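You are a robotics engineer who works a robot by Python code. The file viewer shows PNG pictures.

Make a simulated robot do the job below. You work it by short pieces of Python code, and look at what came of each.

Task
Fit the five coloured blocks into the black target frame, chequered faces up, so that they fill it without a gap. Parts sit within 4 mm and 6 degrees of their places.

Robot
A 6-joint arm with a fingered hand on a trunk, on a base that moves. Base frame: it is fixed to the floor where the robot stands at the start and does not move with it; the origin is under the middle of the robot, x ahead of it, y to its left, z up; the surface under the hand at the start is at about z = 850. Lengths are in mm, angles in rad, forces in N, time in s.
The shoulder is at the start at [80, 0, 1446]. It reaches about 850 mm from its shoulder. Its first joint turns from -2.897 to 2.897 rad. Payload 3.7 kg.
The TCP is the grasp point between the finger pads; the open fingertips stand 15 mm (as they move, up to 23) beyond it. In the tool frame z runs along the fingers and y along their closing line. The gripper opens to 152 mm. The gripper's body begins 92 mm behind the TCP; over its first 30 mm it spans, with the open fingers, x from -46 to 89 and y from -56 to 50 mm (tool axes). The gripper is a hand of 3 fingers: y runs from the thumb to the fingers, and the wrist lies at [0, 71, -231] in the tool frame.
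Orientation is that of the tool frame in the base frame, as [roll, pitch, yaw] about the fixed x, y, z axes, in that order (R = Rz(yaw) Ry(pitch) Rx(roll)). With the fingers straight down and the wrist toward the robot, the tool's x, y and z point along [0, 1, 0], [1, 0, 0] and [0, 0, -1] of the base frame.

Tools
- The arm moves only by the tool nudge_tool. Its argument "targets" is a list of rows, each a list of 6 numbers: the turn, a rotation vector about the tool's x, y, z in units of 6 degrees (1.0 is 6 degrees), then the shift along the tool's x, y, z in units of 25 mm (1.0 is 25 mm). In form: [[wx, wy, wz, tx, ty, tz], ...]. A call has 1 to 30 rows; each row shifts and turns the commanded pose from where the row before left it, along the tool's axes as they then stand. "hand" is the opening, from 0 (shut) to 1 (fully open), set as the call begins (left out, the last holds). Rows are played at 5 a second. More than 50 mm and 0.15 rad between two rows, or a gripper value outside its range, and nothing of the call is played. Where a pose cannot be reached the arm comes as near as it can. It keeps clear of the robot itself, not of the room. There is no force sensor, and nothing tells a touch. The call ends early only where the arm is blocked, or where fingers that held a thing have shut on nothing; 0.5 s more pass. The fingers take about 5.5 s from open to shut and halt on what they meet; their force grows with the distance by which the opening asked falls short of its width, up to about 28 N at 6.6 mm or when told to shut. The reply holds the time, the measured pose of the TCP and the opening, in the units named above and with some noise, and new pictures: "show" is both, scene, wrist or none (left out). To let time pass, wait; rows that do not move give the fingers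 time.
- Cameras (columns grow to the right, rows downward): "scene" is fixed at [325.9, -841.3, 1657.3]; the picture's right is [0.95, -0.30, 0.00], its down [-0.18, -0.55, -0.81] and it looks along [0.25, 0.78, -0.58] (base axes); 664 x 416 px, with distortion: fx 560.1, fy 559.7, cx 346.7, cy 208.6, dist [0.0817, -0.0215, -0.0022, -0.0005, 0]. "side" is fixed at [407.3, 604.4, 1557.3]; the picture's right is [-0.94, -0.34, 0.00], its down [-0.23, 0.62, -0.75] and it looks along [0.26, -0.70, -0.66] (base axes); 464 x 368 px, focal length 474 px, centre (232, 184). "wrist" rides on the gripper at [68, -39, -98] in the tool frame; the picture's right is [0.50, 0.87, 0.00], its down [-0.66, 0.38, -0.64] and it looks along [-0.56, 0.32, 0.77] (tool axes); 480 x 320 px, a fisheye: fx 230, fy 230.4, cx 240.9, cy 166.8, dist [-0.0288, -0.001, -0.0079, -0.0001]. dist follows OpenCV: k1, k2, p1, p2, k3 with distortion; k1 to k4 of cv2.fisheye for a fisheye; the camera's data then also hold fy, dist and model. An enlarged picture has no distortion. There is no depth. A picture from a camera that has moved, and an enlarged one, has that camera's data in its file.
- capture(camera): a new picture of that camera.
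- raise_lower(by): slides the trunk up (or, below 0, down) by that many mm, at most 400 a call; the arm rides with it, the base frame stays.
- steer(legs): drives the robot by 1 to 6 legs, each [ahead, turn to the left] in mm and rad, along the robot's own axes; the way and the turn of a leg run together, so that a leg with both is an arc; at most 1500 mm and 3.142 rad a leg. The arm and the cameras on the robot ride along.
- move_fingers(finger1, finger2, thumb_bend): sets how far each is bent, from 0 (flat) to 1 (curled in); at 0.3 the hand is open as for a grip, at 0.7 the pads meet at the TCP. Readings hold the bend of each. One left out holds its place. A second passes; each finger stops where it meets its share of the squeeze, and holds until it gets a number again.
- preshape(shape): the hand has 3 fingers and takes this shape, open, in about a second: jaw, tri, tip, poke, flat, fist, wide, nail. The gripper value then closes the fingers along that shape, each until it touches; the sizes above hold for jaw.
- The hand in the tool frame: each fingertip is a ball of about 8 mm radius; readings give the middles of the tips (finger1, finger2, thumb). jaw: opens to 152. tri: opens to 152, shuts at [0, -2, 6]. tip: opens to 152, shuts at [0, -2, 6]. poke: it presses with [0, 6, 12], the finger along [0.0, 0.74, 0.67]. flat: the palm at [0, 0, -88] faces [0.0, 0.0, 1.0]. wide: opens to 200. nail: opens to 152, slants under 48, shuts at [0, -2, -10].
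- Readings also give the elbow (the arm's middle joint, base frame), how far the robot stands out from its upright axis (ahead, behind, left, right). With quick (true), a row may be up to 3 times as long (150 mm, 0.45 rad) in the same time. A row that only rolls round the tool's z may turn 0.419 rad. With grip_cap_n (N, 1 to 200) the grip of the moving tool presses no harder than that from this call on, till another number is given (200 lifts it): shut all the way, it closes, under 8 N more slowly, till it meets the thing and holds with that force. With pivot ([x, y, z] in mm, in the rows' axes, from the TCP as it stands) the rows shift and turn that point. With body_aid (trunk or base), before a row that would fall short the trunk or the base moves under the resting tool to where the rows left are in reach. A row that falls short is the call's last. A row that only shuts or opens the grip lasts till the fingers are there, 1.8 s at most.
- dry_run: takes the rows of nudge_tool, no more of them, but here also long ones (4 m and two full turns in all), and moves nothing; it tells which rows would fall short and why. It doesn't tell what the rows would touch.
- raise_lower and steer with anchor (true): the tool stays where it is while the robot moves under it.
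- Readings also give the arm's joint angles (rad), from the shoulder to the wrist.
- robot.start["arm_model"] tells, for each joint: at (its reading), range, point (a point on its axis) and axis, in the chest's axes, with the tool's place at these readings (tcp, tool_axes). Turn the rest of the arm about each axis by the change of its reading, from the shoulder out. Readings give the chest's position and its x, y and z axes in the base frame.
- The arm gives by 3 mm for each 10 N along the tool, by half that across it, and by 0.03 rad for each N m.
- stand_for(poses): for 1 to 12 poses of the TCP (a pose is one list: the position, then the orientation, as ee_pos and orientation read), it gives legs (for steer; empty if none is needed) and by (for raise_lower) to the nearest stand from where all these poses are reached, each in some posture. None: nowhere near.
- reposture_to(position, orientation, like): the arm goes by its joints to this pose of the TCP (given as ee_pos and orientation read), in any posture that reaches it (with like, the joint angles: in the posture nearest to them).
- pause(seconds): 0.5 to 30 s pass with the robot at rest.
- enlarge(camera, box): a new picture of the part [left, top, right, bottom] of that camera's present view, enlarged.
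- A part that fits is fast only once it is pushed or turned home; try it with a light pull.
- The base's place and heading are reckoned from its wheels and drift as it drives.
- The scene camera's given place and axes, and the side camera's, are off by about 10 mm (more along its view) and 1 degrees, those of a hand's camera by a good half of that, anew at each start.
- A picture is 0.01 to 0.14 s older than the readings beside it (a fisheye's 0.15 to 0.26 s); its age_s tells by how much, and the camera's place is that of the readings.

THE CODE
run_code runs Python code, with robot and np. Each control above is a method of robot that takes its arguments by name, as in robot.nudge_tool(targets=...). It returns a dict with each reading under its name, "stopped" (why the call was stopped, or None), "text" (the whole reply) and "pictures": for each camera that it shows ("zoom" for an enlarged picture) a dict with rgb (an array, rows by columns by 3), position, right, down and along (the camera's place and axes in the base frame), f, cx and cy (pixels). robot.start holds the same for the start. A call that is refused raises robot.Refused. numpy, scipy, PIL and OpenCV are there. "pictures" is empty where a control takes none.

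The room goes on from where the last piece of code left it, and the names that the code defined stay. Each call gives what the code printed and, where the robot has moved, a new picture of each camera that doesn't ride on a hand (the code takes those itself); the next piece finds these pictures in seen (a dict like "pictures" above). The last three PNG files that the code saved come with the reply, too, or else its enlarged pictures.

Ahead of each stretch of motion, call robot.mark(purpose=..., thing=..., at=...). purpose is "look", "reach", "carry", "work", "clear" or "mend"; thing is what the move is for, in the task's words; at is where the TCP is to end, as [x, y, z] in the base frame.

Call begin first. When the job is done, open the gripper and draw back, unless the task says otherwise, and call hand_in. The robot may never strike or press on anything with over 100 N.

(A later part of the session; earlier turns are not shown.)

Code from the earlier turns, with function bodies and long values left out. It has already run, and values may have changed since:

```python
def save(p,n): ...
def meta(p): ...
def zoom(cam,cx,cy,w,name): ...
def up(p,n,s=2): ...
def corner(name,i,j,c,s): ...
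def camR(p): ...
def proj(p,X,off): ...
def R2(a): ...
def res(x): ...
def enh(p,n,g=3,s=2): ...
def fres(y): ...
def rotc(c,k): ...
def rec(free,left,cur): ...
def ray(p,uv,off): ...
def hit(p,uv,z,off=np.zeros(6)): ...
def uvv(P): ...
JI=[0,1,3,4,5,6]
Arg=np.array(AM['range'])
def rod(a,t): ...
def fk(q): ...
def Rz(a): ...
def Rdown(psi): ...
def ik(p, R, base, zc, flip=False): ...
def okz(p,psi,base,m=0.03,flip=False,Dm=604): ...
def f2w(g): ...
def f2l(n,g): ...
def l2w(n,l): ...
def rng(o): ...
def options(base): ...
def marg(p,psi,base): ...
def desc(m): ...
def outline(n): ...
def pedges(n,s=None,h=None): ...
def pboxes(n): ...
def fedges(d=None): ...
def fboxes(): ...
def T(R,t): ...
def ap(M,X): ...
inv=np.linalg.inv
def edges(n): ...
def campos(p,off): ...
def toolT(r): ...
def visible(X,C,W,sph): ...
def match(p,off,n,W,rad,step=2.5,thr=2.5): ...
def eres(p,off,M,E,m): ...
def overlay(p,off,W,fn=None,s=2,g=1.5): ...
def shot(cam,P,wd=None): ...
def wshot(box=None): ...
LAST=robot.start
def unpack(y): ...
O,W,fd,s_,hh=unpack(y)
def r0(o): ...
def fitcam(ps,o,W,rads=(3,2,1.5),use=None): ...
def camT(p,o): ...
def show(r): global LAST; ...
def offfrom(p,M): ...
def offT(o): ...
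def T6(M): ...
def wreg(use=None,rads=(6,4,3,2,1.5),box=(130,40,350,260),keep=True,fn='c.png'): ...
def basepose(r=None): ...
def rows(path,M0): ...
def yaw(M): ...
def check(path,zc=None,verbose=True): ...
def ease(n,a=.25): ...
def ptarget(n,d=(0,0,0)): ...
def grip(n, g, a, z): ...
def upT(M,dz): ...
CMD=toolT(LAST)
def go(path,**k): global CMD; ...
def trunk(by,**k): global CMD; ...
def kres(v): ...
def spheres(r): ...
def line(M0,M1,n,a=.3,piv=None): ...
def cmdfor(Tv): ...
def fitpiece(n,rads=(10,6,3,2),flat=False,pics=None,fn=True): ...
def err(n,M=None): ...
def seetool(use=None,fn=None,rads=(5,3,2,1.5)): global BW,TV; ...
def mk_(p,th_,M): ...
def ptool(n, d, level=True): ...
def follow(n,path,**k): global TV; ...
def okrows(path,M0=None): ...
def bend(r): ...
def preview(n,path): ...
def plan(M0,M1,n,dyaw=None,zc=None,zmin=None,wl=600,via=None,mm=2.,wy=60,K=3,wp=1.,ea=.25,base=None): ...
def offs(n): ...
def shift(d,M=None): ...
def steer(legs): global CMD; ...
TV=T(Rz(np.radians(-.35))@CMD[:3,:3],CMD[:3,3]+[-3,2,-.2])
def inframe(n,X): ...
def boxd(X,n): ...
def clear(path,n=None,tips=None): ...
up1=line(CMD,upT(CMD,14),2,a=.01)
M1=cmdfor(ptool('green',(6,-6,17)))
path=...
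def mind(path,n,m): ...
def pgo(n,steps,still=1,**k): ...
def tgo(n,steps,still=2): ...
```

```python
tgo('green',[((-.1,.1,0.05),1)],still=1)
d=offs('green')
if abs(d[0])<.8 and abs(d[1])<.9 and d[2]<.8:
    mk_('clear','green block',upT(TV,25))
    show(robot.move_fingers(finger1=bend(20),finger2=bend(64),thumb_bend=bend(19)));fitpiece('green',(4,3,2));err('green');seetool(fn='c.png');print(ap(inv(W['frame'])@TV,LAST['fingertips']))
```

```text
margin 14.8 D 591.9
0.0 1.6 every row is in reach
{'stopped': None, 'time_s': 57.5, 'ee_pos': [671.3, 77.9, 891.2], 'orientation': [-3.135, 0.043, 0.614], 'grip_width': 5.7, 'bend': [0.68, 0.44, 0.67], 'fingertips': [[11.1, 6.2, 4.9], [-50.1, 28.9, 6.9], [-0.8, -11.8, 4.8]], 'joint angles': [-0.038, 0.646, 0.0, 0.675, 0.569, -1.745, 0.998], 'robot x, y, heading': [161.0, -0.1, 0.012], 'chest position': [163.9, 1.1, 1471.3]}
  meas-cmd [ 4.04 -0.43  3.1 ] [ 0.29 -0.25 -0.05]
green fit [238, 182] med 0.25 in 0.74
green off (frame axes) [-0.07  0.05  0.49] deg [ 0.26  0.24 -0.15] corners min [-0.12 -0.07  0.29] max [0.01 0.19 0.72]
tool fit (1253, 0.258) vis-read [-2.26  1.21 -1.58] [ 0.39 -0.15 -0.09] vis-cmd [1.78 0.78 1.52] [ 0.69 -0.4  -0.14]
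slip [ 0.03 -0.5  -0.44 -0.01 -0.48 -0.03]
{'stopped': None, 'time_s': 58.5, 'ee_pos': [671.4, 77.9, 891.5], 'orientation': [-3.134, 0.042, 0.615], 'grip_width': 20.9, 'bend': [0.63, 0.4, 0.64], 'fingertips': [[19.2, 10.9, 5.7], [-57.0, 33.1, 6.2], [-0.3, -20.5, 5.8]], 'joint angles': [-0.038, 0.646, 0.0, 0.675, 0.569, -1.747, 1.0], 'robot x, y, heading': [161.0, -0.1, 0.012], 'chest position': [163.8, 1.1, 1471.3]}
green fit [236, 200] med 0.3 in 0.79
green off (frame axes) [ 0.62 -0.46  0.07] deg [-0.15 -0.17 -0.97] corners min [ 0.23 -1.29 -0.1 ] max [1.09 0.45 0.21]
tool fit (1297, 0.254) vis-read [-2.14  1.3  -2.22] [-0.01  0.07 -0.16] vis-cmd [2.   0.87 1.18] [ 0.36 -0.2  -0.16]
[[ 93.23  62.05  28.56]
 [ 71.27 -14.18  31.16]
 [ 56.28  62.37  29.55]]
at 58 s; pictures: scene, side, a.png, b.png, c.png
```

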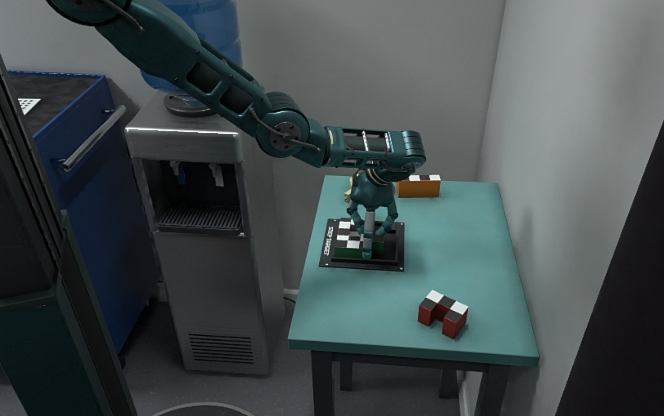

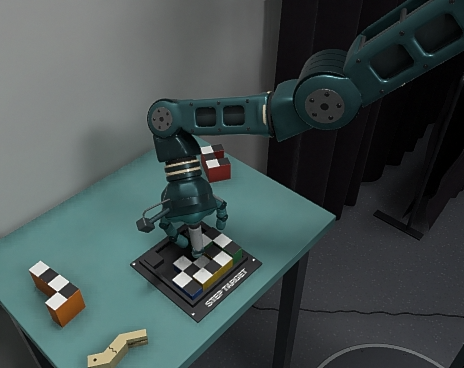

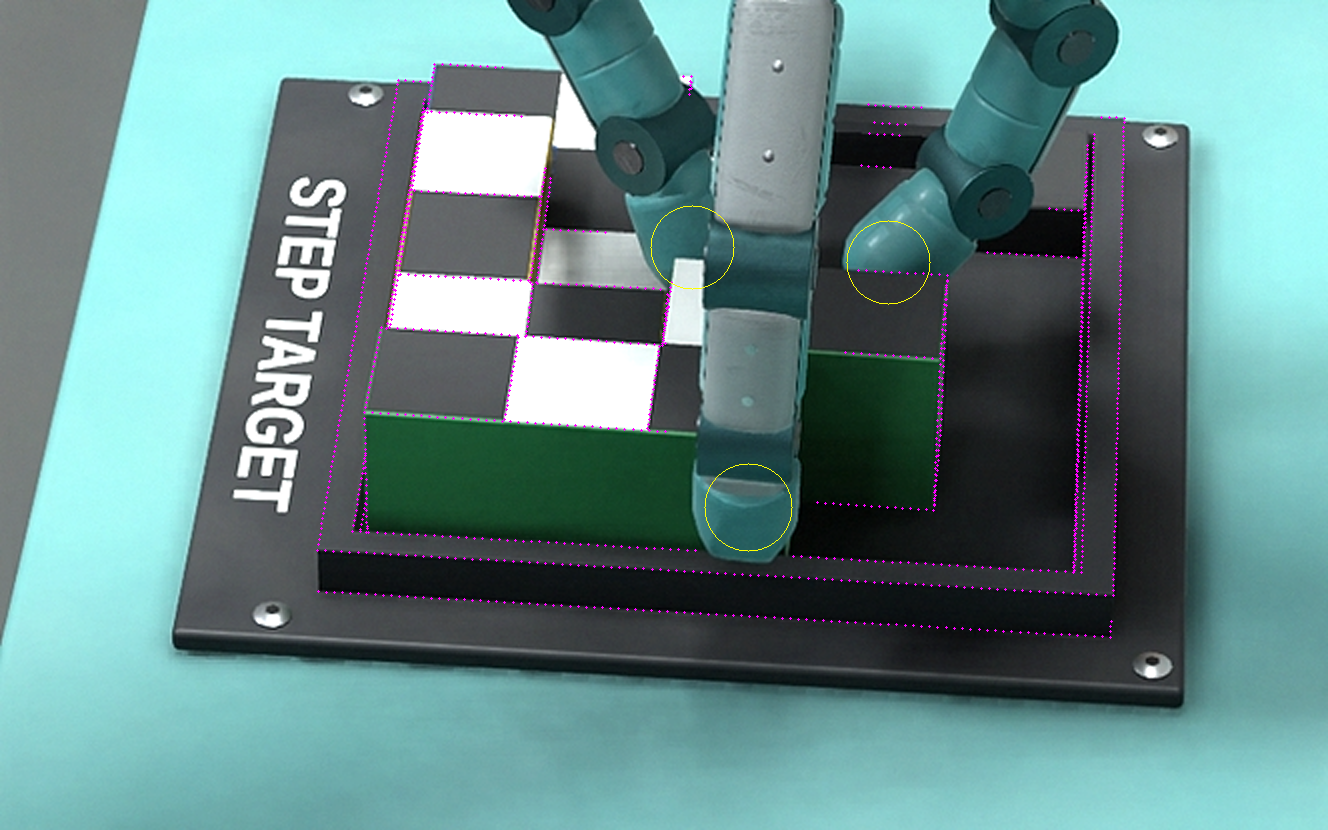

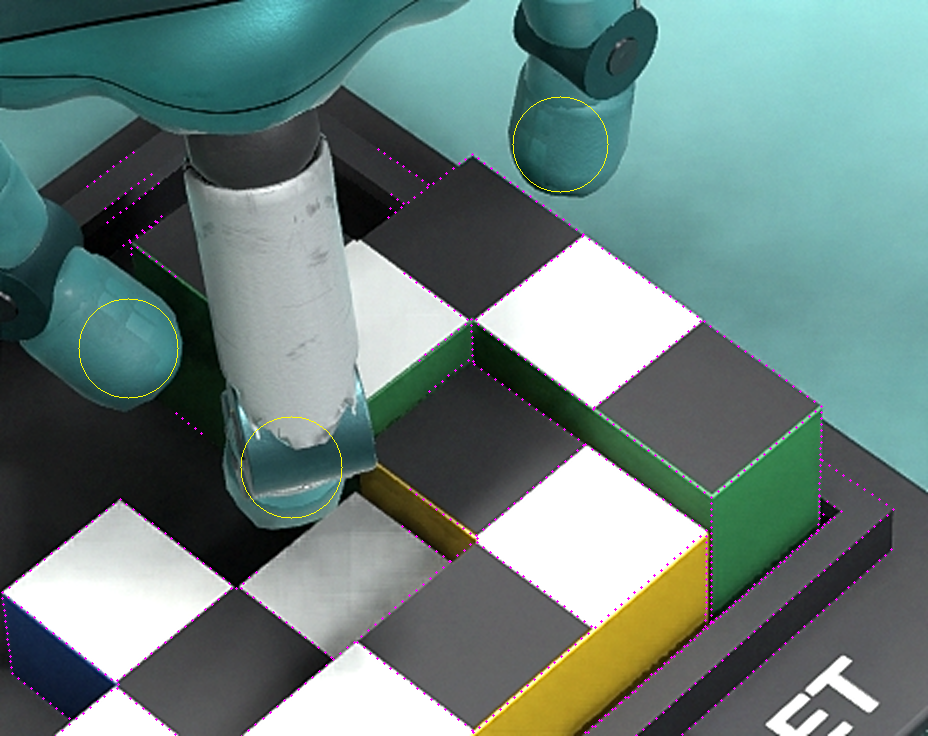

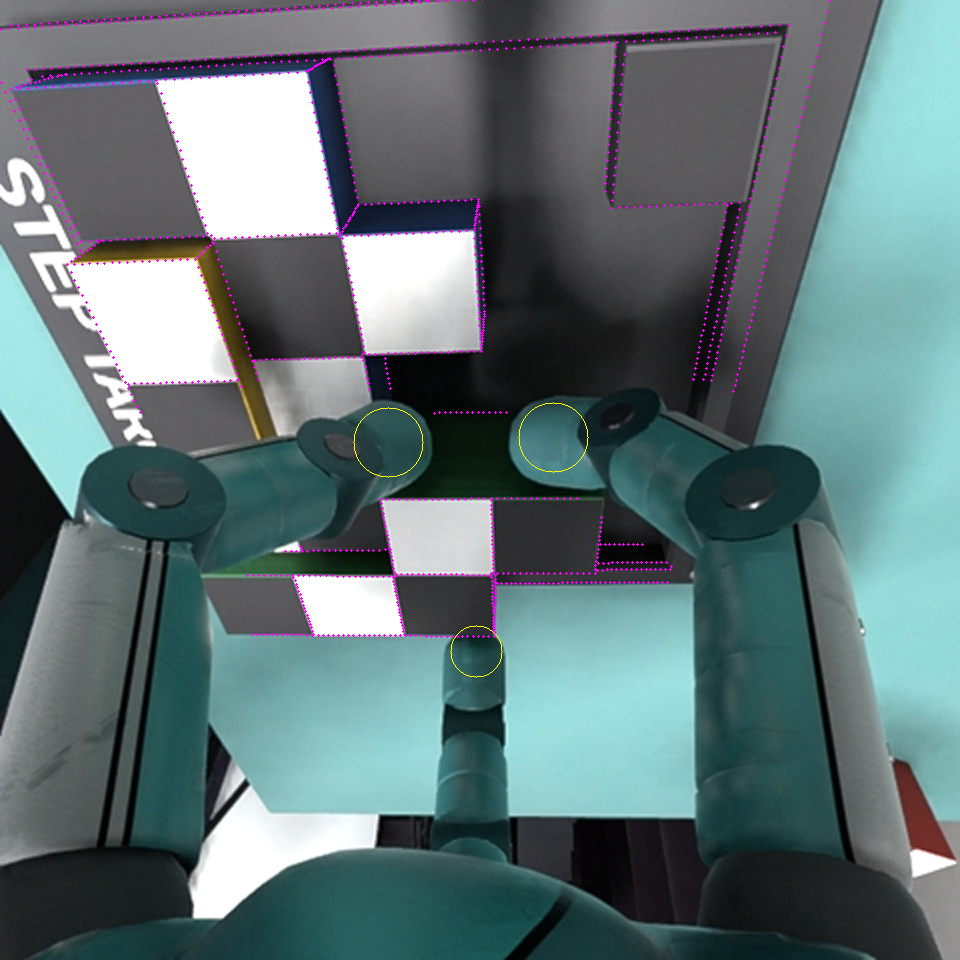

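```python
GRd=grip('red',(97.6,91),-120,41);Tg=W['red']@GRd
GO=grip('orange',(116,18),-40,52)
def scan(Tv,zs):
    M=cmdfor(Tv);Q,D=ik(M[:3,3],M[:3,:3],basepose(),zs);m=np.degrees(np.minimum(Q-Arg[JI,0],Arg[JI,1]-Q)[:,[0,1,3,4,5]].min(axis=1));print(' '.join(f'{z:.0f}:{a:.0f}/{b:.0f}' for z,a,b in zip(zs,m,D)))
zs=np.arange(1310,1400,10)
for l,M in [('red pick',Tg),('red +26',upT(Tg,26)),('red hover',ptarget('red',(4,3,26))@GRd),('red place',ptarget('red')@GRd),('or pick',W['orange']@GO),('or +25',upT(W['orange']@GO,25))]:print(l,end=' ');scan(M,zs)
for l,M in [('or hover',ptarget('orange',(6,-6,17))@GO),('or place',ptarget('orange')@GO)]:print(l,end=' ');scan(M,np.arange(1420,1480,10))
```

```text
red pick 1310:1/589 1320:3/592 1330:5/596 1340:8/599 1350:11/603 1360:17/607 1370:19/611 1380:20/615 1390:20/619
red +26 1310:-3/581 1320:-2/584 1330:0/587 1340:2/590 1350:4/594 1360:6/597 1370:9/601 1380:13/605 1390:18/609
red hover 1310:15/445 1320:15/448 1330:16/452 1340:16/456 1350:17/461 1360:18/465 1370:18/470 1380:19/474 1390:20/479
red place 1310:16/450 1320:17/454 1330:17/459 1340:18/463 1350:19/468 1360:19/473 1370:20/478 1380:20/483 1390:21/489
or pick 1310:7/593 1320:7/596 1330:8/599 1340:9/602 1350:10/606 1360:12/610 1370:12/613 1380:13/617 1390:13/621
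or +25 1310:6/585 1320:6/588 1330:6/591 1340:7/594 1350:8/597 1360:8/601 1370:9/604 1380:12/608 1390:12/611
or hover 1420:-0/556 1430:2/561 1440:4/566 1450:6/571 1460:8/577 1470:10/582
or place 1420:3/561 1430:5/567 1440:7/572 1450:9/577 1460:11/583 1470:14/588
at 58 s; pictures: none, as the robot has not moved
```

```python
up1=line(CMD,upT(CMD,20),3,a=.01);M1=upT(cmdfor(Tg),26+121)
path=plan(up1[-1],M1,14,via=[up1[-1][:3,3]+[0,-20,25]],mm=1.5,wy=150,wp=2);c_=check(path);clear(up1+path)
if okrows(up1+path) and c_[:,0].min()>0.5:
    go(up1);mk_('reach','red block',Tg);r=go(path,hand=56/152)
    if not r['stopped']:
        trunk(-121);seetool(fn='c.png',rads=(8,5,3,2));print('to go',Tg[:3,3]-TV[:3,3],T6(Tg@inv(TV))[3:])
        for n in('blue','yellow','green'):fitpiece(n,(3,2),fn=n=='green');err(n)
```

```text
[667.  78. 909.] -55 lean 2.8 [-0.04  0.59  0.85  0.58 -1.85  1.07] 579 9.3
[668.  76. 911.] -57 lean 2.7 [-0.03  0.58  0.88  0.59 -1.85  1.1 ] 577 9.0
[669.  71. 915.] -59 lean 2.6 [-0.02  0.57  0.92  0.6  -1.86  1.13] 573 8.5
[671.  60. 922.] -62 lean 2.3 [ 0.01  0.56  0.97  0.61 -1.87  1.17] 567 7.7
[675.  47. 931.] -65 lean 2.1 [ 0.04  0.55  1.01  0.63 -1.89  1.21] 563 6.8
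[680.  29. 941.] -67 lean 1.9 [ 0.08  0.55  1.05  0.64 -1.91  1.24] 559 5.6
[687.   8. 952.] -70 lean 1.7 [ 0.13  0.57  1.06  0.64 -1.93  1.26] 557 4.5
[695. -16. 965.] -73 lean 1.4 [ 0.18  0.59  1.07  0.65 -1.95  1.27] 556 3.3
[703. -44. 979.] -76 lean 1.2 [ 0.24  0.63  1.04  0.65 -1.97  1.27] 559 2.2
[713. -76. 995.] -78 lean 1.0 [ 0.3   0.69  0.99  0.65 -1.98  1.26] 565 1.5
[ 724. -111. 1012.] -81 lean 0.7 [ 0.36  0.77  0.9   0.65 -1.98  1.23] 574 1.5
[ 733. -139. 1025.] -82 lean 0.6 [ 0.41  0.85  0.79  0.63 -1.97  1.19] 584 2.3
[ 738. -156. 1033.] -83 lean 0.5 [ 0.43  0.91  0.7   0.62 -1.95  1.16] 591 3.5
[ 740. -162. 1036.] -83 lean 0.4 [ 0.44  0.93  0.66  0.62 -1.93  1.15] 594 4.1
g2 g4 g8 g8 g8 g11 g18 g27 g37 g50 g71 r98 r96 r105 r118 r126 r129
0.052 40.7 every row is in reach
{'stopped': None, 'time_s': 59.5, 'ee_pos': [669.5, 79.3, 909.2], 'orientation': [-3.132, 0.042, 0.615], 'grip_width': 21.3, 'bend': [0.63, 0.4, 0.64], 'fingertips': [[19.2, 10.9, 5.7], [-57.0, 33.1, 6.2], [-0.3, -20.5, 5.8]], 'joint angles': [-0.04, 0.604, 0.0, 0.829, 0.583, -1.84, 1.065], 'robot x, y, heading': [161.0, -0.1, 0.012], 'chest position': [163.7, 1.1, 1471.3]}
  meas-cmd [2.24 0.97 1.1 ] [ 0.47 -0.2  -0.  ]
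{'stopped': None, 'time_s': 62.7, 'ee_pos': [741.1, -161.1, 1037.3], 'orientation': [3.139, 0.004, 0.115], 'grip_width': 55.5, 'bend': [0.55, 0.55, 0.56], 'fingertips': [[32.8, 18.2, 5.8], [-30.7, 17.9, 6.7], [0.1, -35.7, 6.4]], 'joint angles': [0.44, 0.929, 0.0, 0.67, 0.625, -1.934, 1.155], 'robot x, y, heading': [161.0, -0.1, 0.012], 'chest position': [163.6, 1.0, 1471.3]}
  meas-cmd [0.9  0.63 1.36] [ 0.06 -0.13 -0.23]
{'stopped': None, 'time_s': 64.9, 'ee_pos': [742.3, -161.4, 916.0], 'orientation': [3.138, 0.002, 0.116], 'grip_width': 55.5, 'bend': [0.55, 0.55, 0.56], 'fingertips': [[32.8, 18.2, 5.8], [-30.7, 17.9, 6.7], [0.1, -35.7, 6.4]], 'joint angles': [0.438, 0.93, 0.0, 0.668, 0.625, -1.932, 1.155], 'robot x, y, heading': [161.0, -0.1, 0.012], 'chest position': [163.6, -0.6, 1350.1]}
  meas-cmd [2.1  0.33 1.06] [ 0.01 -0.26 -0.17]
tool fit (802, 0.24) vis-read [-3.2   1.36 -2.19] [-0.2   0.39 -0.09] vis-cmd [-1.1   1.69 -1.13] [-0.19  0.14 -0.27]
to go [  3.1   -0.82 -23.69] [ 0.42 -0.48  0.12]
blue fit [107, 243] med 0.16 in 0.84
blue off (frame axes) [0.22 0.59 0.09] deg [ 0.05 -0.13  0.03] corners min [0.2  0.57 0.01] max [0.25 0.61 0.18]
yellow fit [145, 236] med 0.25 in 0.8
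yellow off (frame axes) [0.62 0.11 0.06] deg [-0.08  0.05 -0.13] corners min [ 0.54  0.04 -0.  ] max [0.72 0.15 0.12]
green fit [372, 336] med 0.25 in 0.75
green off (frame axes) [ 0.5  -0.33 -0.01] deg [ 0.18  0.05 -1.07] corners min [ 0.07 -1.24 -0.1 ] max [1.02 0.68 0.08]
at 65 s; pictures: scene, side, c.png, a.png, b.png
```

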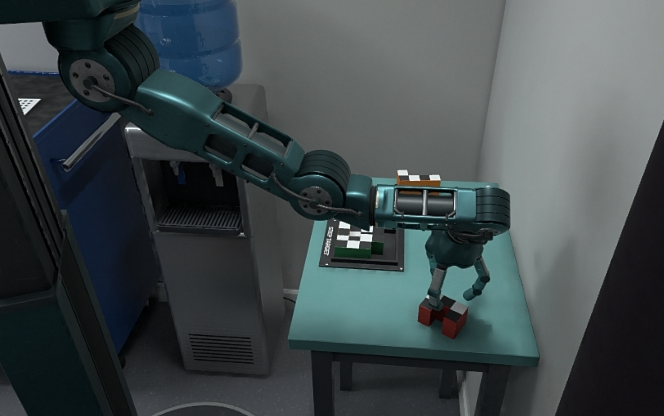

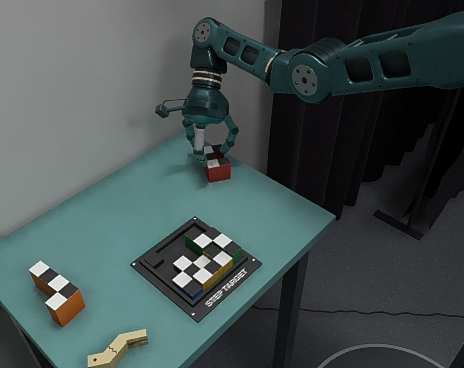

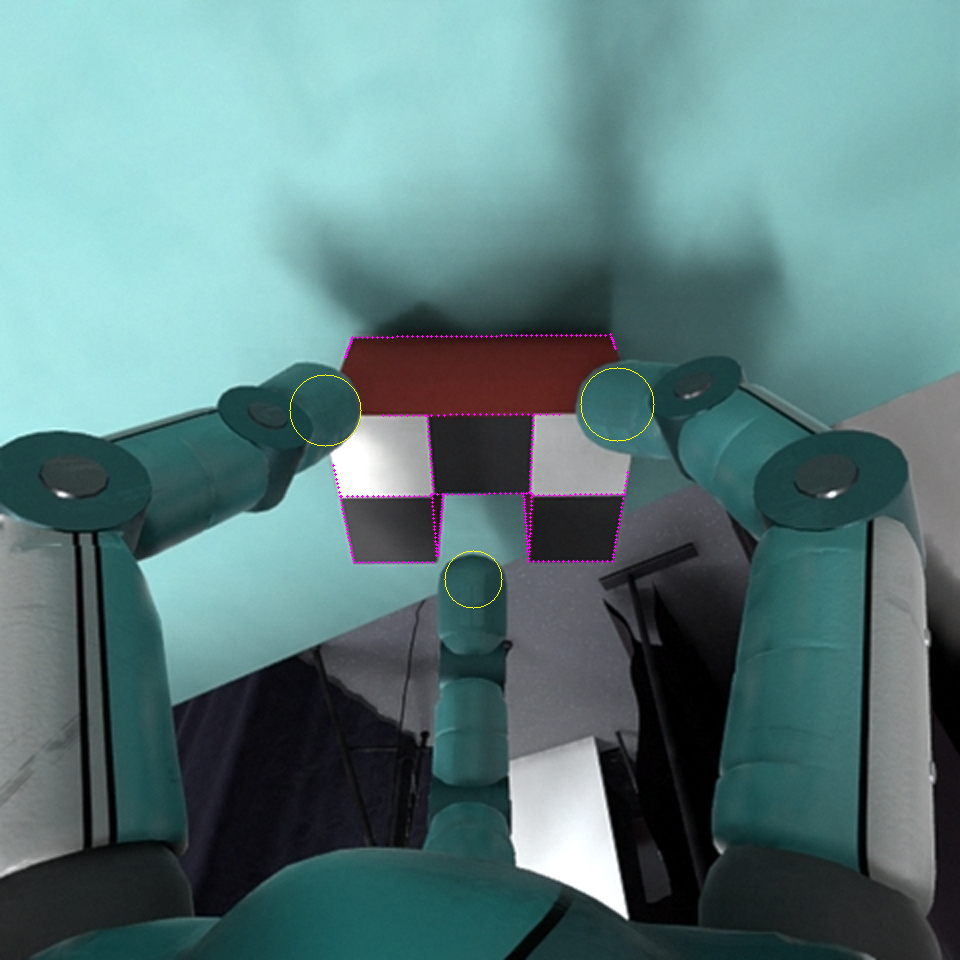

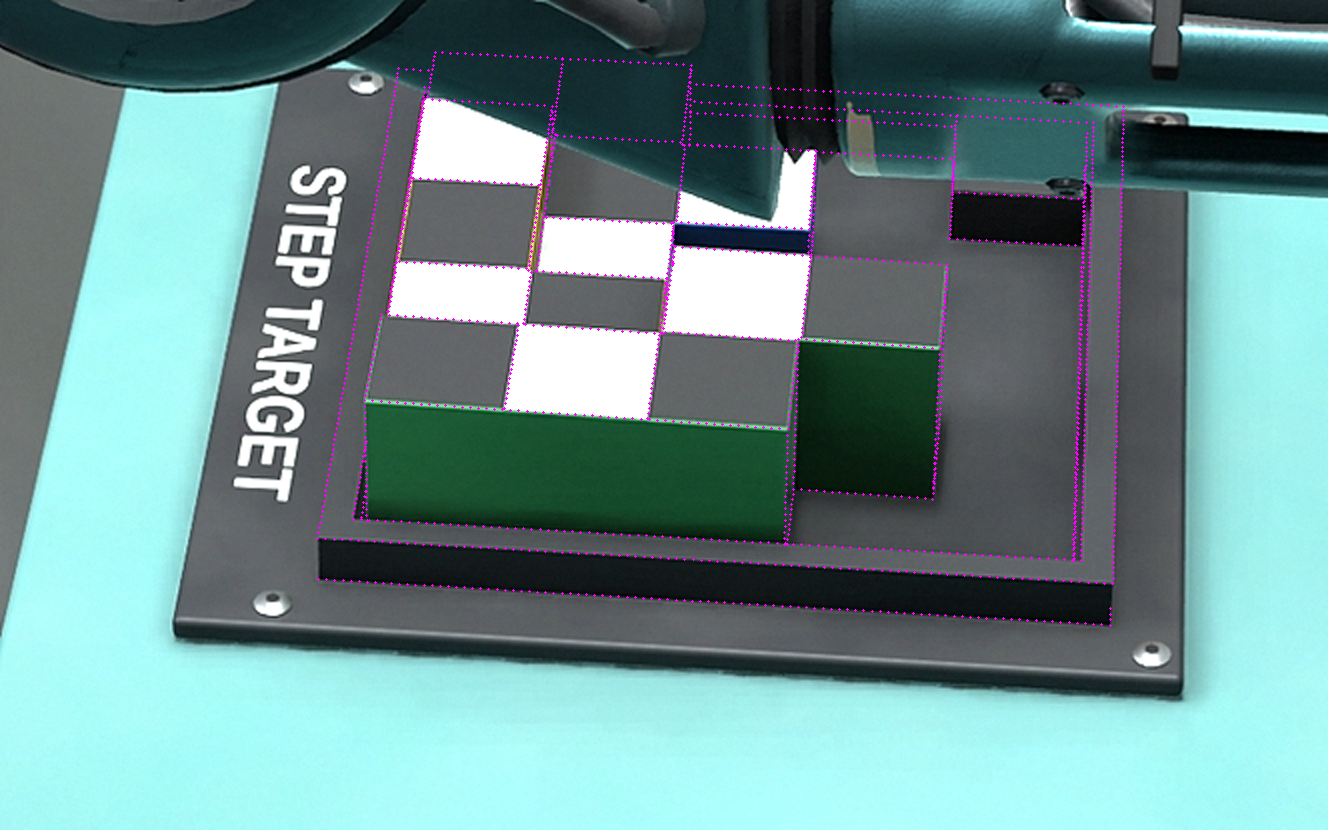

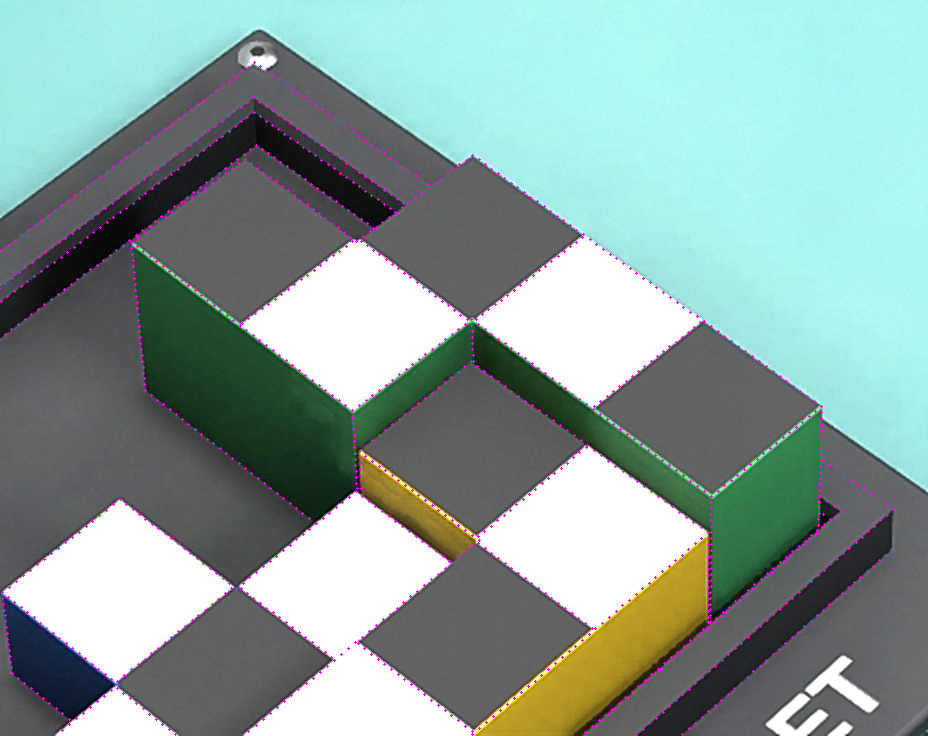

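```python
M1=cmdfor(Tg);Mm=upT(M1,18);path=line(CMD,Mm,2,a=.01)+line(Mm,M1,3,a=.01)+[M1]*2
if okrows(path):
    go(path);seetool();t=inframe('red',[0,0,0]);print('tcp',t,T6(Tg@inv(TV))[3:])
    if np.abs(t-[97.6,91,41]).max()<2.3:
        W0=W['red'].copy();go([CMD],hand=0.0)
        fitpiece('red',(8,5,3,2));seetool(fn='c.png');print(inframe('red',LAST['fingertips']));print(T6(inv(W0)@W['red']))
```

```text
0.006 6.0 every row is in reach
{'stopped': None, 'time_s': 66.3, 'ee_pos': [744.7, -160.5, 892.3], 'orientation': [-3.137, 0.001, 0.118], 'grip_width': 55.5, 'bend': [0.55, 0.55, 0.56], 'fingertips': [[32.8, 18.2, 5.8], [-30.7, 17.9, 6.7], [0.1, -35.7, 6.4]], 'joint angles': [0.44, 1.0, 0.0, 0.422, 0.6, -1.789, 1.047], 'robot x, y, heading': [161.0, -0.1, 0.012], 'chest position': [163.7, -0.6, 1350.1]}
  meas-cmd [1.4  2.05 1.05] [ 0.07  0.23 -0.18]
tool fit (699, 0.24) vis-read [-3.59  0.31 -1.81] [-0.1   0.19 -0.26] vis-cmd [-2.2   2.35 -0.76] [-0.02  0.42 -0.45]
tcp [97.12 92.19 41.37] [-0.16 -0.28  0.18]
{'stopped': None, 'time_s': 68.4, 'ee_pos': [744.5, -160.4, 892.5], 'orientation': [-3.137, 0.001, 0.118], 'grip_width': 31.2, 'bend': [0.66, 0.6, 0.63], 'fingertips': [[14.4, 7.6, 4.3], [-24.3, 13.3, 6.7], [0.3, -18.3, 2.6]], 'joint angles': [0.44, 1.0, 0.0, 0.422, 0.6, -1.791, 1.049], 'robot x, y, heading': [161.0, -0.1, 0.012], 'chest position': [163.6, -0.6, 1350.1]}
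  meas-cmd [1.2  2.15 1.25] [ 0.07  0.23 -0.18]
red fit [368, 268] med 0.23 in 0.92
tool fit (615, 0.226) vis-read [-4.08  0.18 -2.25] [-0.03 -0.2  -0.37] vis-cmd [-2.88  2.33 -1.  ] [ 0.04  0.02 -0.55]
[[109.13  78.49  33.85]
 [ 72.45  92.28  33.25]
 [109.45 107.97  35.64]]
[-1.43 -0.99  0.    2.96 -0.12 -1.26]
at 68 s; pictures: scene, side, a.png, b.png, c.png
```

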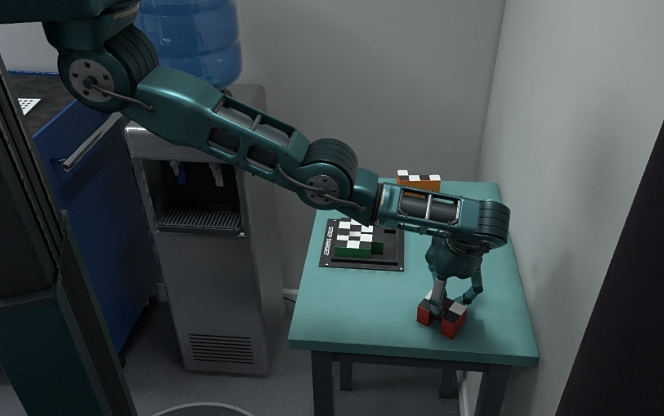

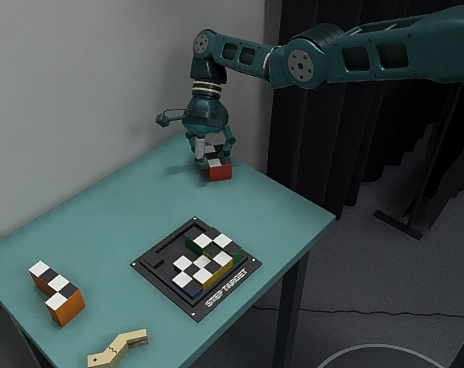

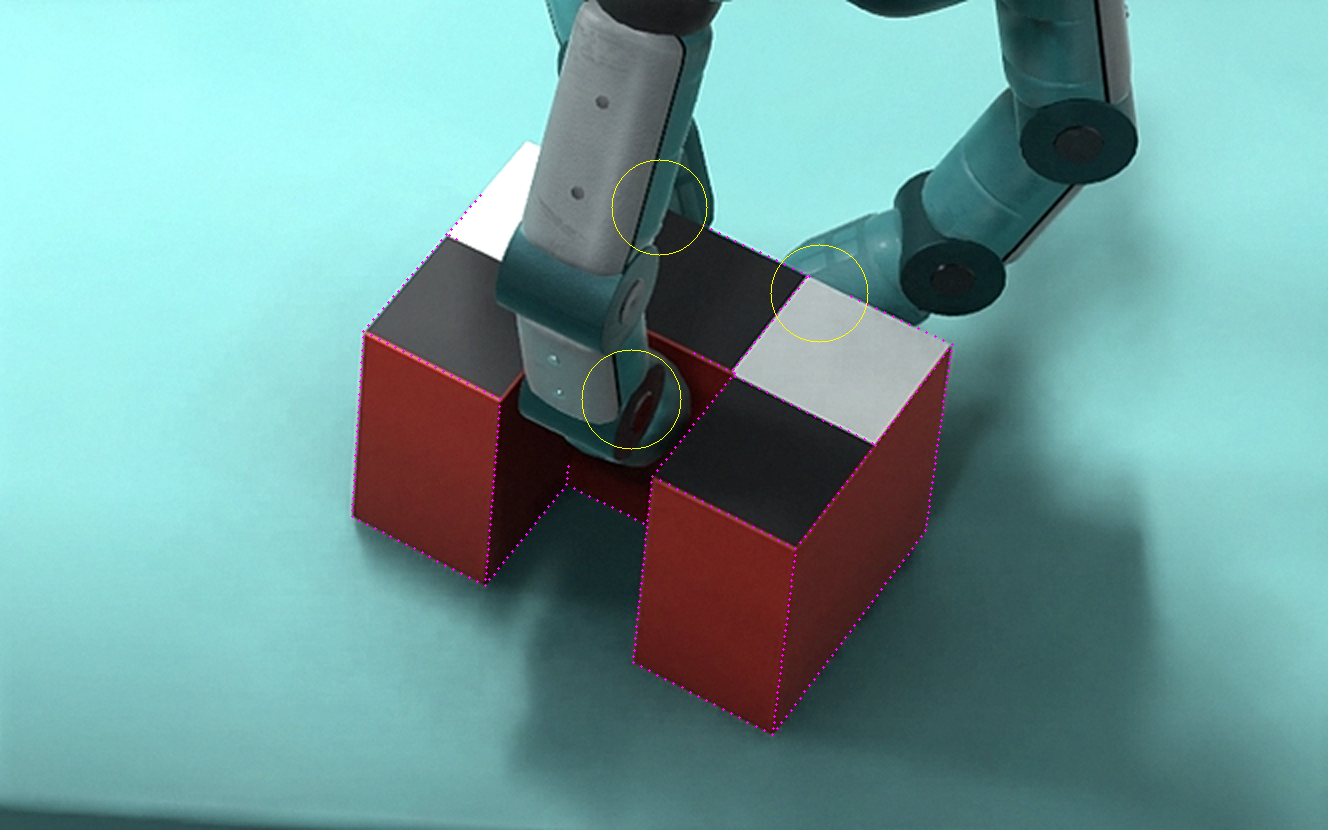

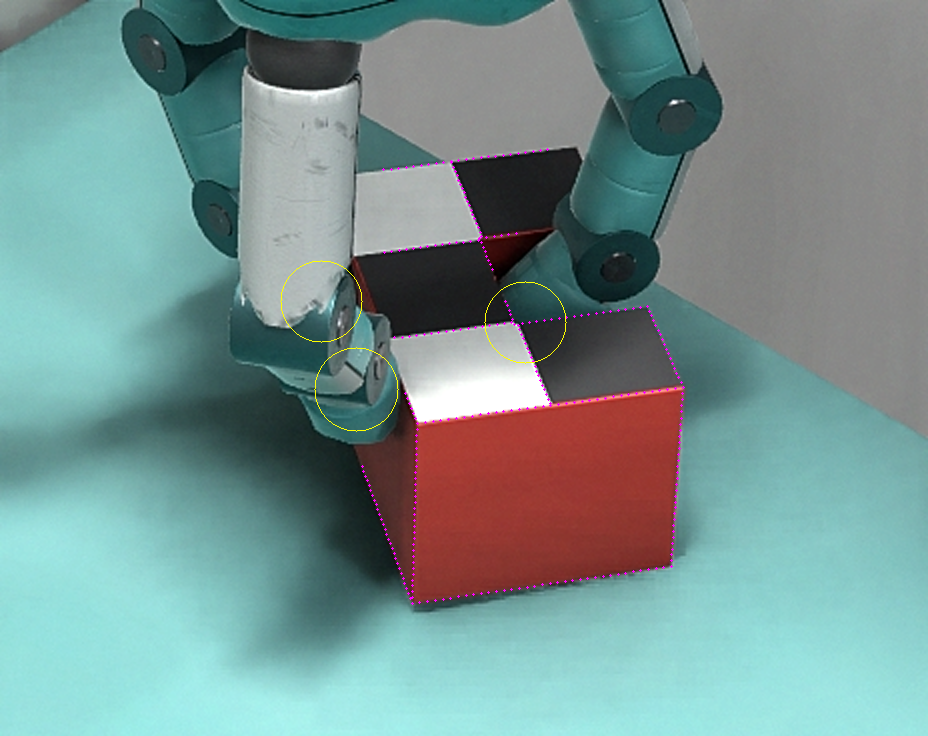

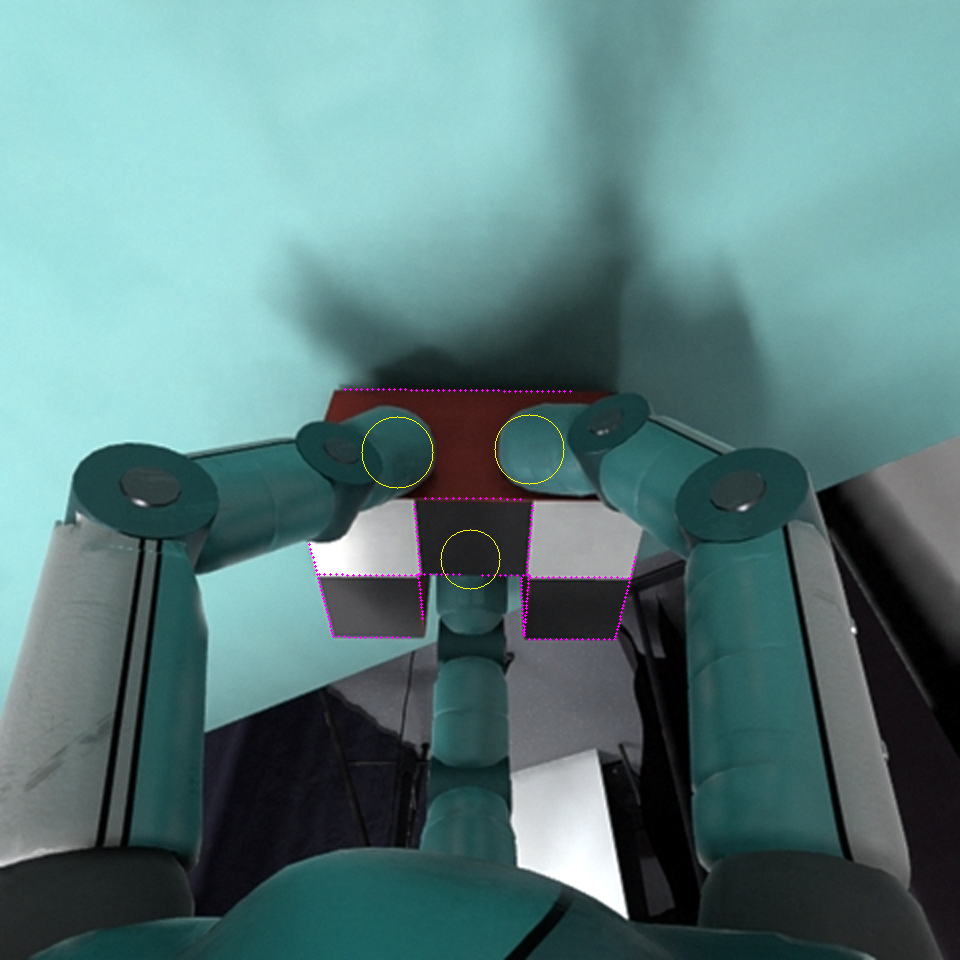

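```python
show(robot.move_fingers(finger1=bend(16.5),finger2=bend(12),thumb_bend=bend(16.5)))
fitpiece('red',(8,5,3,2));seetool(fn='c.png');print(inframe('red',LAST['fingertips']));print(T6(inv(W0)@W['red']))
M1=cmdfor(ptool('red',(4,5,27)));up1=line(CMD,upT(CMD,16),2,a=.01)
Rf=W['frame'][:3,:3]
path=up1+plan(up1[-1],M1,19,via=[up1[-1][:3,3]+[0,30,30],M1[:3,3]+Rf@[120,-40,22],M1[:3,3]+Rf@[35,12,14]],zmin=lambda s,p:min(925,905+250*s),mm=1.5,wy=100,wp=2);c_=check(path);okrows(path);clear(path,'red')
```

```text
{'stopped': None, 'time_s': 69.3, 'ee_pos': [744.0, -161.1, 891.8], 'orientation': [-3.138, -0.001, 0.114], 'grip_width': 17.6, 'bend': [0.65, 0.58, 0.67], 'fingertips': [[17.6, 9.8, 3.3], [-26.3, 15.1, 7.9], [0.1, -17.0, 7.5]], 'joint angles': [0.44, 1.0, 0.0, 0.424, 0.602, -1.791, 1.049], 'robot x, y, heading': [161.0, -0.1, 0.012], 'chest position': [163.5, -0.7, 1350.1]}
red fit [371, 272] med 0.24 in 0.9
tool fit (596, 0.212) vis-read [-2.9   1.36 -1.13] [-0.07  0.23 -0.03] vis-cmd [-2.2   2.81 -0.57] [-0.05  0.34 -0.45]
[[112.46  75.13  38.1 ]
 [ 71.8   92.52  33.57]
 [110.72 107.11  34.09]]
[-0.22 -4.72  0.09 -0.13 -0.12 -0.17]
[ 743. -163.  899.] -83 lean 0.2 [ 0.44  0.97  0.52  0.61 -1.85  1.08] 601 9.1
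[ 743. -163.  907.] -83 lean 0.2 [ 0.44  0.95  0.58  0.62 -1.89  1.11] 598 6.9
[ 743. -162.  909.] -83 lean 0.2 [ 0.44  0.94  0.61  0.62 -1.9   1.13] 597 6.4
[ 744. -158.  914.] -85 lean 0.2 [ 0.44  0.92  0.68  0.64 -1.92  1.18] 593 5.2
[ 745. -151.  921.] -87 lean 0.2 [ 0.43  0.89  0.77  0.66 -1.93  1.26] 586 4.1
[ 748. -139.  931.] -90 lean 0.2 [ 0.41  0.86  0.87  0.69 -1.94  1.36] 578 3.7
[ 753. -120.  942.] -94 lean 0.2 [ 0.37  0.83  0.97  0.72 -1.93  1.5 ] 568 4.3
[759. -96. 950.] -98 lean 0.3 [ 0.33  0.81  1.05  0.74 -1.9   1.63] 558 6.1
[765. -69. 955.] -102 lean 0.3 [ 0.28  0.78  1.12  0.74 -1.86  1.75] 550 8.7
[769. -42. 958.] -106 lean 0.3 [ 0.23  0.76  1.18  0.72 -1.8   1.86] 541 11.6
[771. -15. 959.] -111 lean 0.3 [ 0.17  0.73  1.24  0.7  -1.75  1.97] 533 14.7
[771.  11. 959.] -115 lean 0.3 [ 0.12  0.7   1.3   0.66 -1.7   2.08] 525 17.6
[769.  35. 958.] -119 lean 0.3 [ 0.07  0.67  1.35  0.62 -1.65  2.19] 517 20.3
[764.  56. 956.] -123 lean 0.3 [ 0.02  0.64  1.41  0.57 -1.61  2.29] 507 22.7
[756.  74. 953.] -127 lean 0.3 [-0.03  0.6   1.47  0.52 -1.57  2.39] 498 24.8
[747.  89. 947.] -131 lean 0.4 [-0.07  0.56  1.52  0.47 -1.54  2.48] 488 26.8
[737.  98. 940.] -135 lean 0.4 [-0.1   0.52  1.57  0.41 -1.51  2.56] 480 25.0
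[729. 103. 933.] -138 lean 0.4 [-0.12  0.48  1.6   0.37 -1.48  2.62] 473 21.7
[723. 105. 928.] -140 lean 0.4 [-0.13  0.46  1.62  0.34 -1.46  2.66] 469 19.4
[720. 106. 924.] -142 lean 0.4 [-0.14  0.44  1.64  0.33 -1.45  2.69] 467 18.1
[719. 106. 923.] -142 lean 0.4 [-0.14  0.44  1.64  0.32 -1.45  2.69] 466 17.6
0.072 27.6 every row is in reach
t8 t16 t18 t23 t30 t40 t50 t58 t63 f54 g47 g37 g33 g30 g22 g15 g8 g5 g6 g6 g6
at 69 s; pictures: scene, side, a.png, b.png, c.png
```

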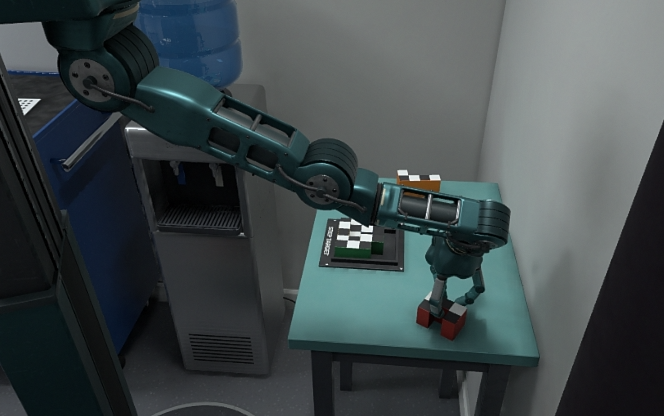

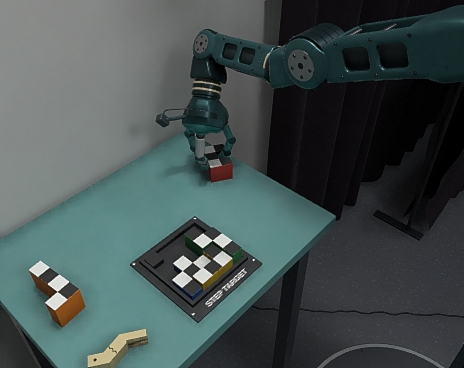

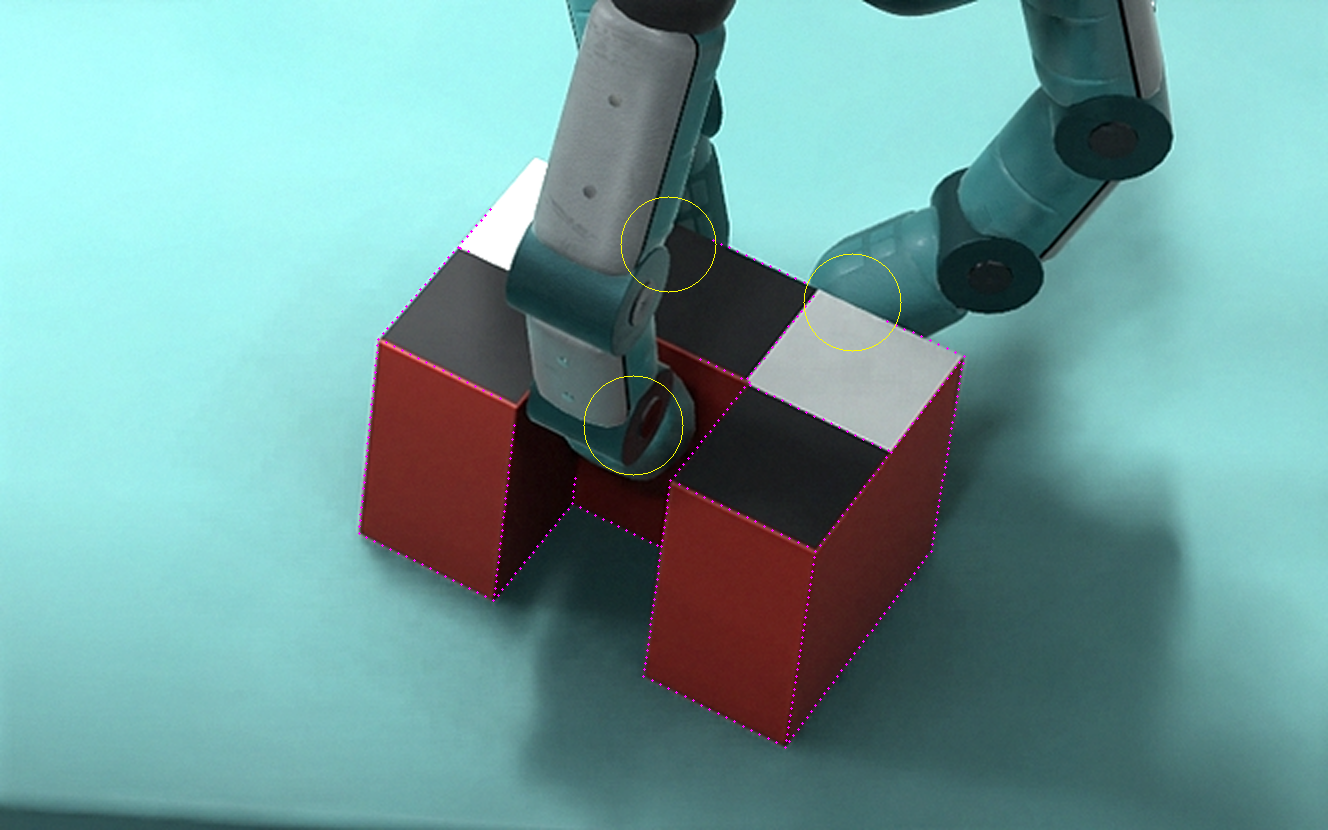

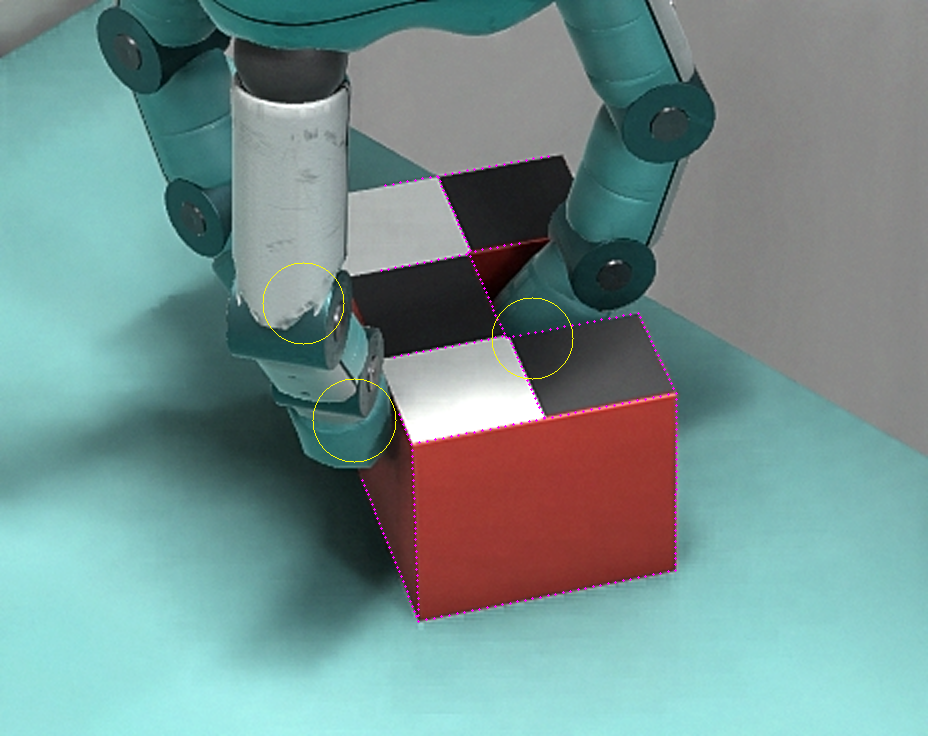

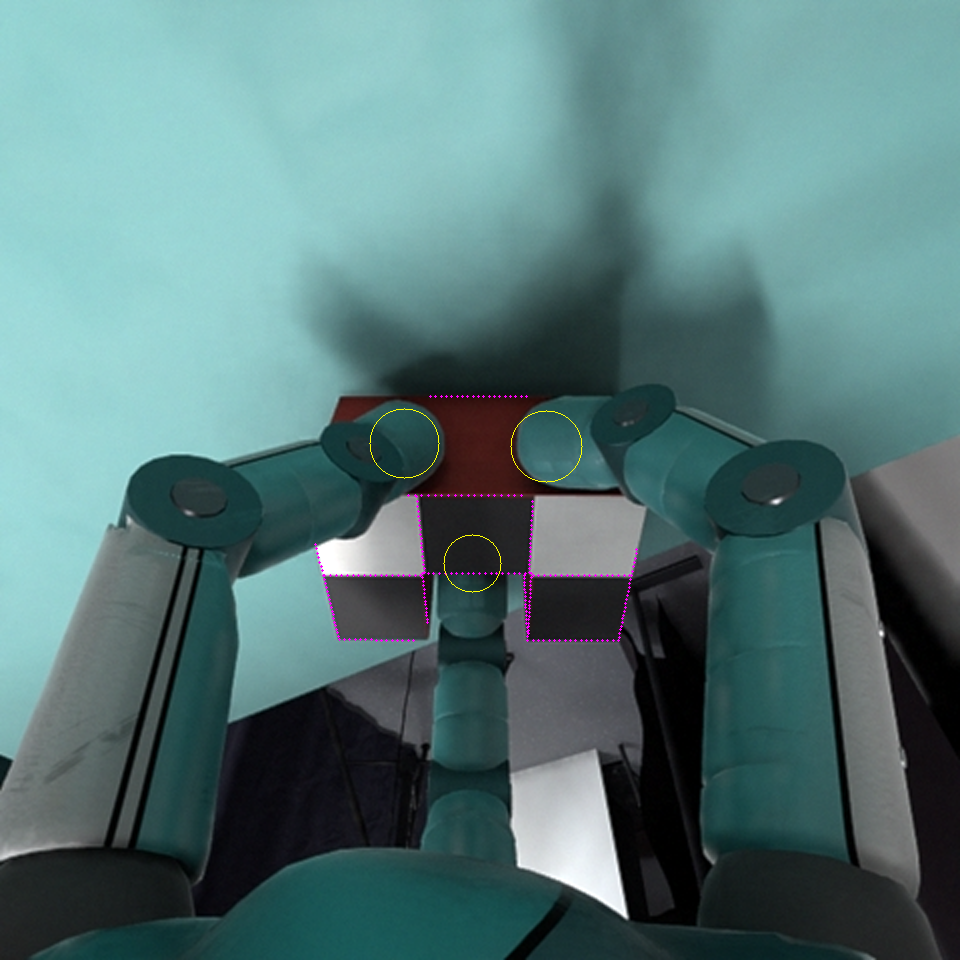

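```python
show(robot.move_fingers(finger1=bend(14.5),finger2=bend(11),thumb_bend=bend(14.5)))
fitpiece('red',(8,5,3,2));seetool(fn='c.png');print(inframe('red',LAST['fingertips']));print(T6(inv(W0)@W['red']))
```

```text
{'stopped': None, 'time_s': 70.3, 'ee_pos': [744.2, -160.6, 892.0], 'orientation': [-3.138, -0.001, 0.117], 'grip_width': 12.3, 'bend': [0.66, 0.57, 0.65], 'fingertips': [[13.7, 7.9, 7.0], [-26.3, 14.0, 9.7], [-0.4, -15.0, 5.0]], 'joint angles': [0.44, 1.0, 0.0, 0.424, 0.6, -1.791, 1.049], 'robot x, y, heading': [161.0, -0.1, 0.012], 'chest position': [163.5, -0.4, 1350.1]}
red fit [371, 266] med 0.24 in 0.91
tool fit (603, 0.245) vis-read [-3.26  0.62 -1.32] [-0.07 -0.05 -0.21] vis-cmd [-2.37  2.57 -0.56] [-0.04  0.06 -0.45]
[[109.82  77.98  34.47]
 [ 72.32  93.16  31.66]
 [109.37 104.86  36.55]]
[-0.19 -5.32  0.08 -0.08 -0.11  0.51]
at 70 s; pictures: scene, side, a.png, b.png, c.png
```

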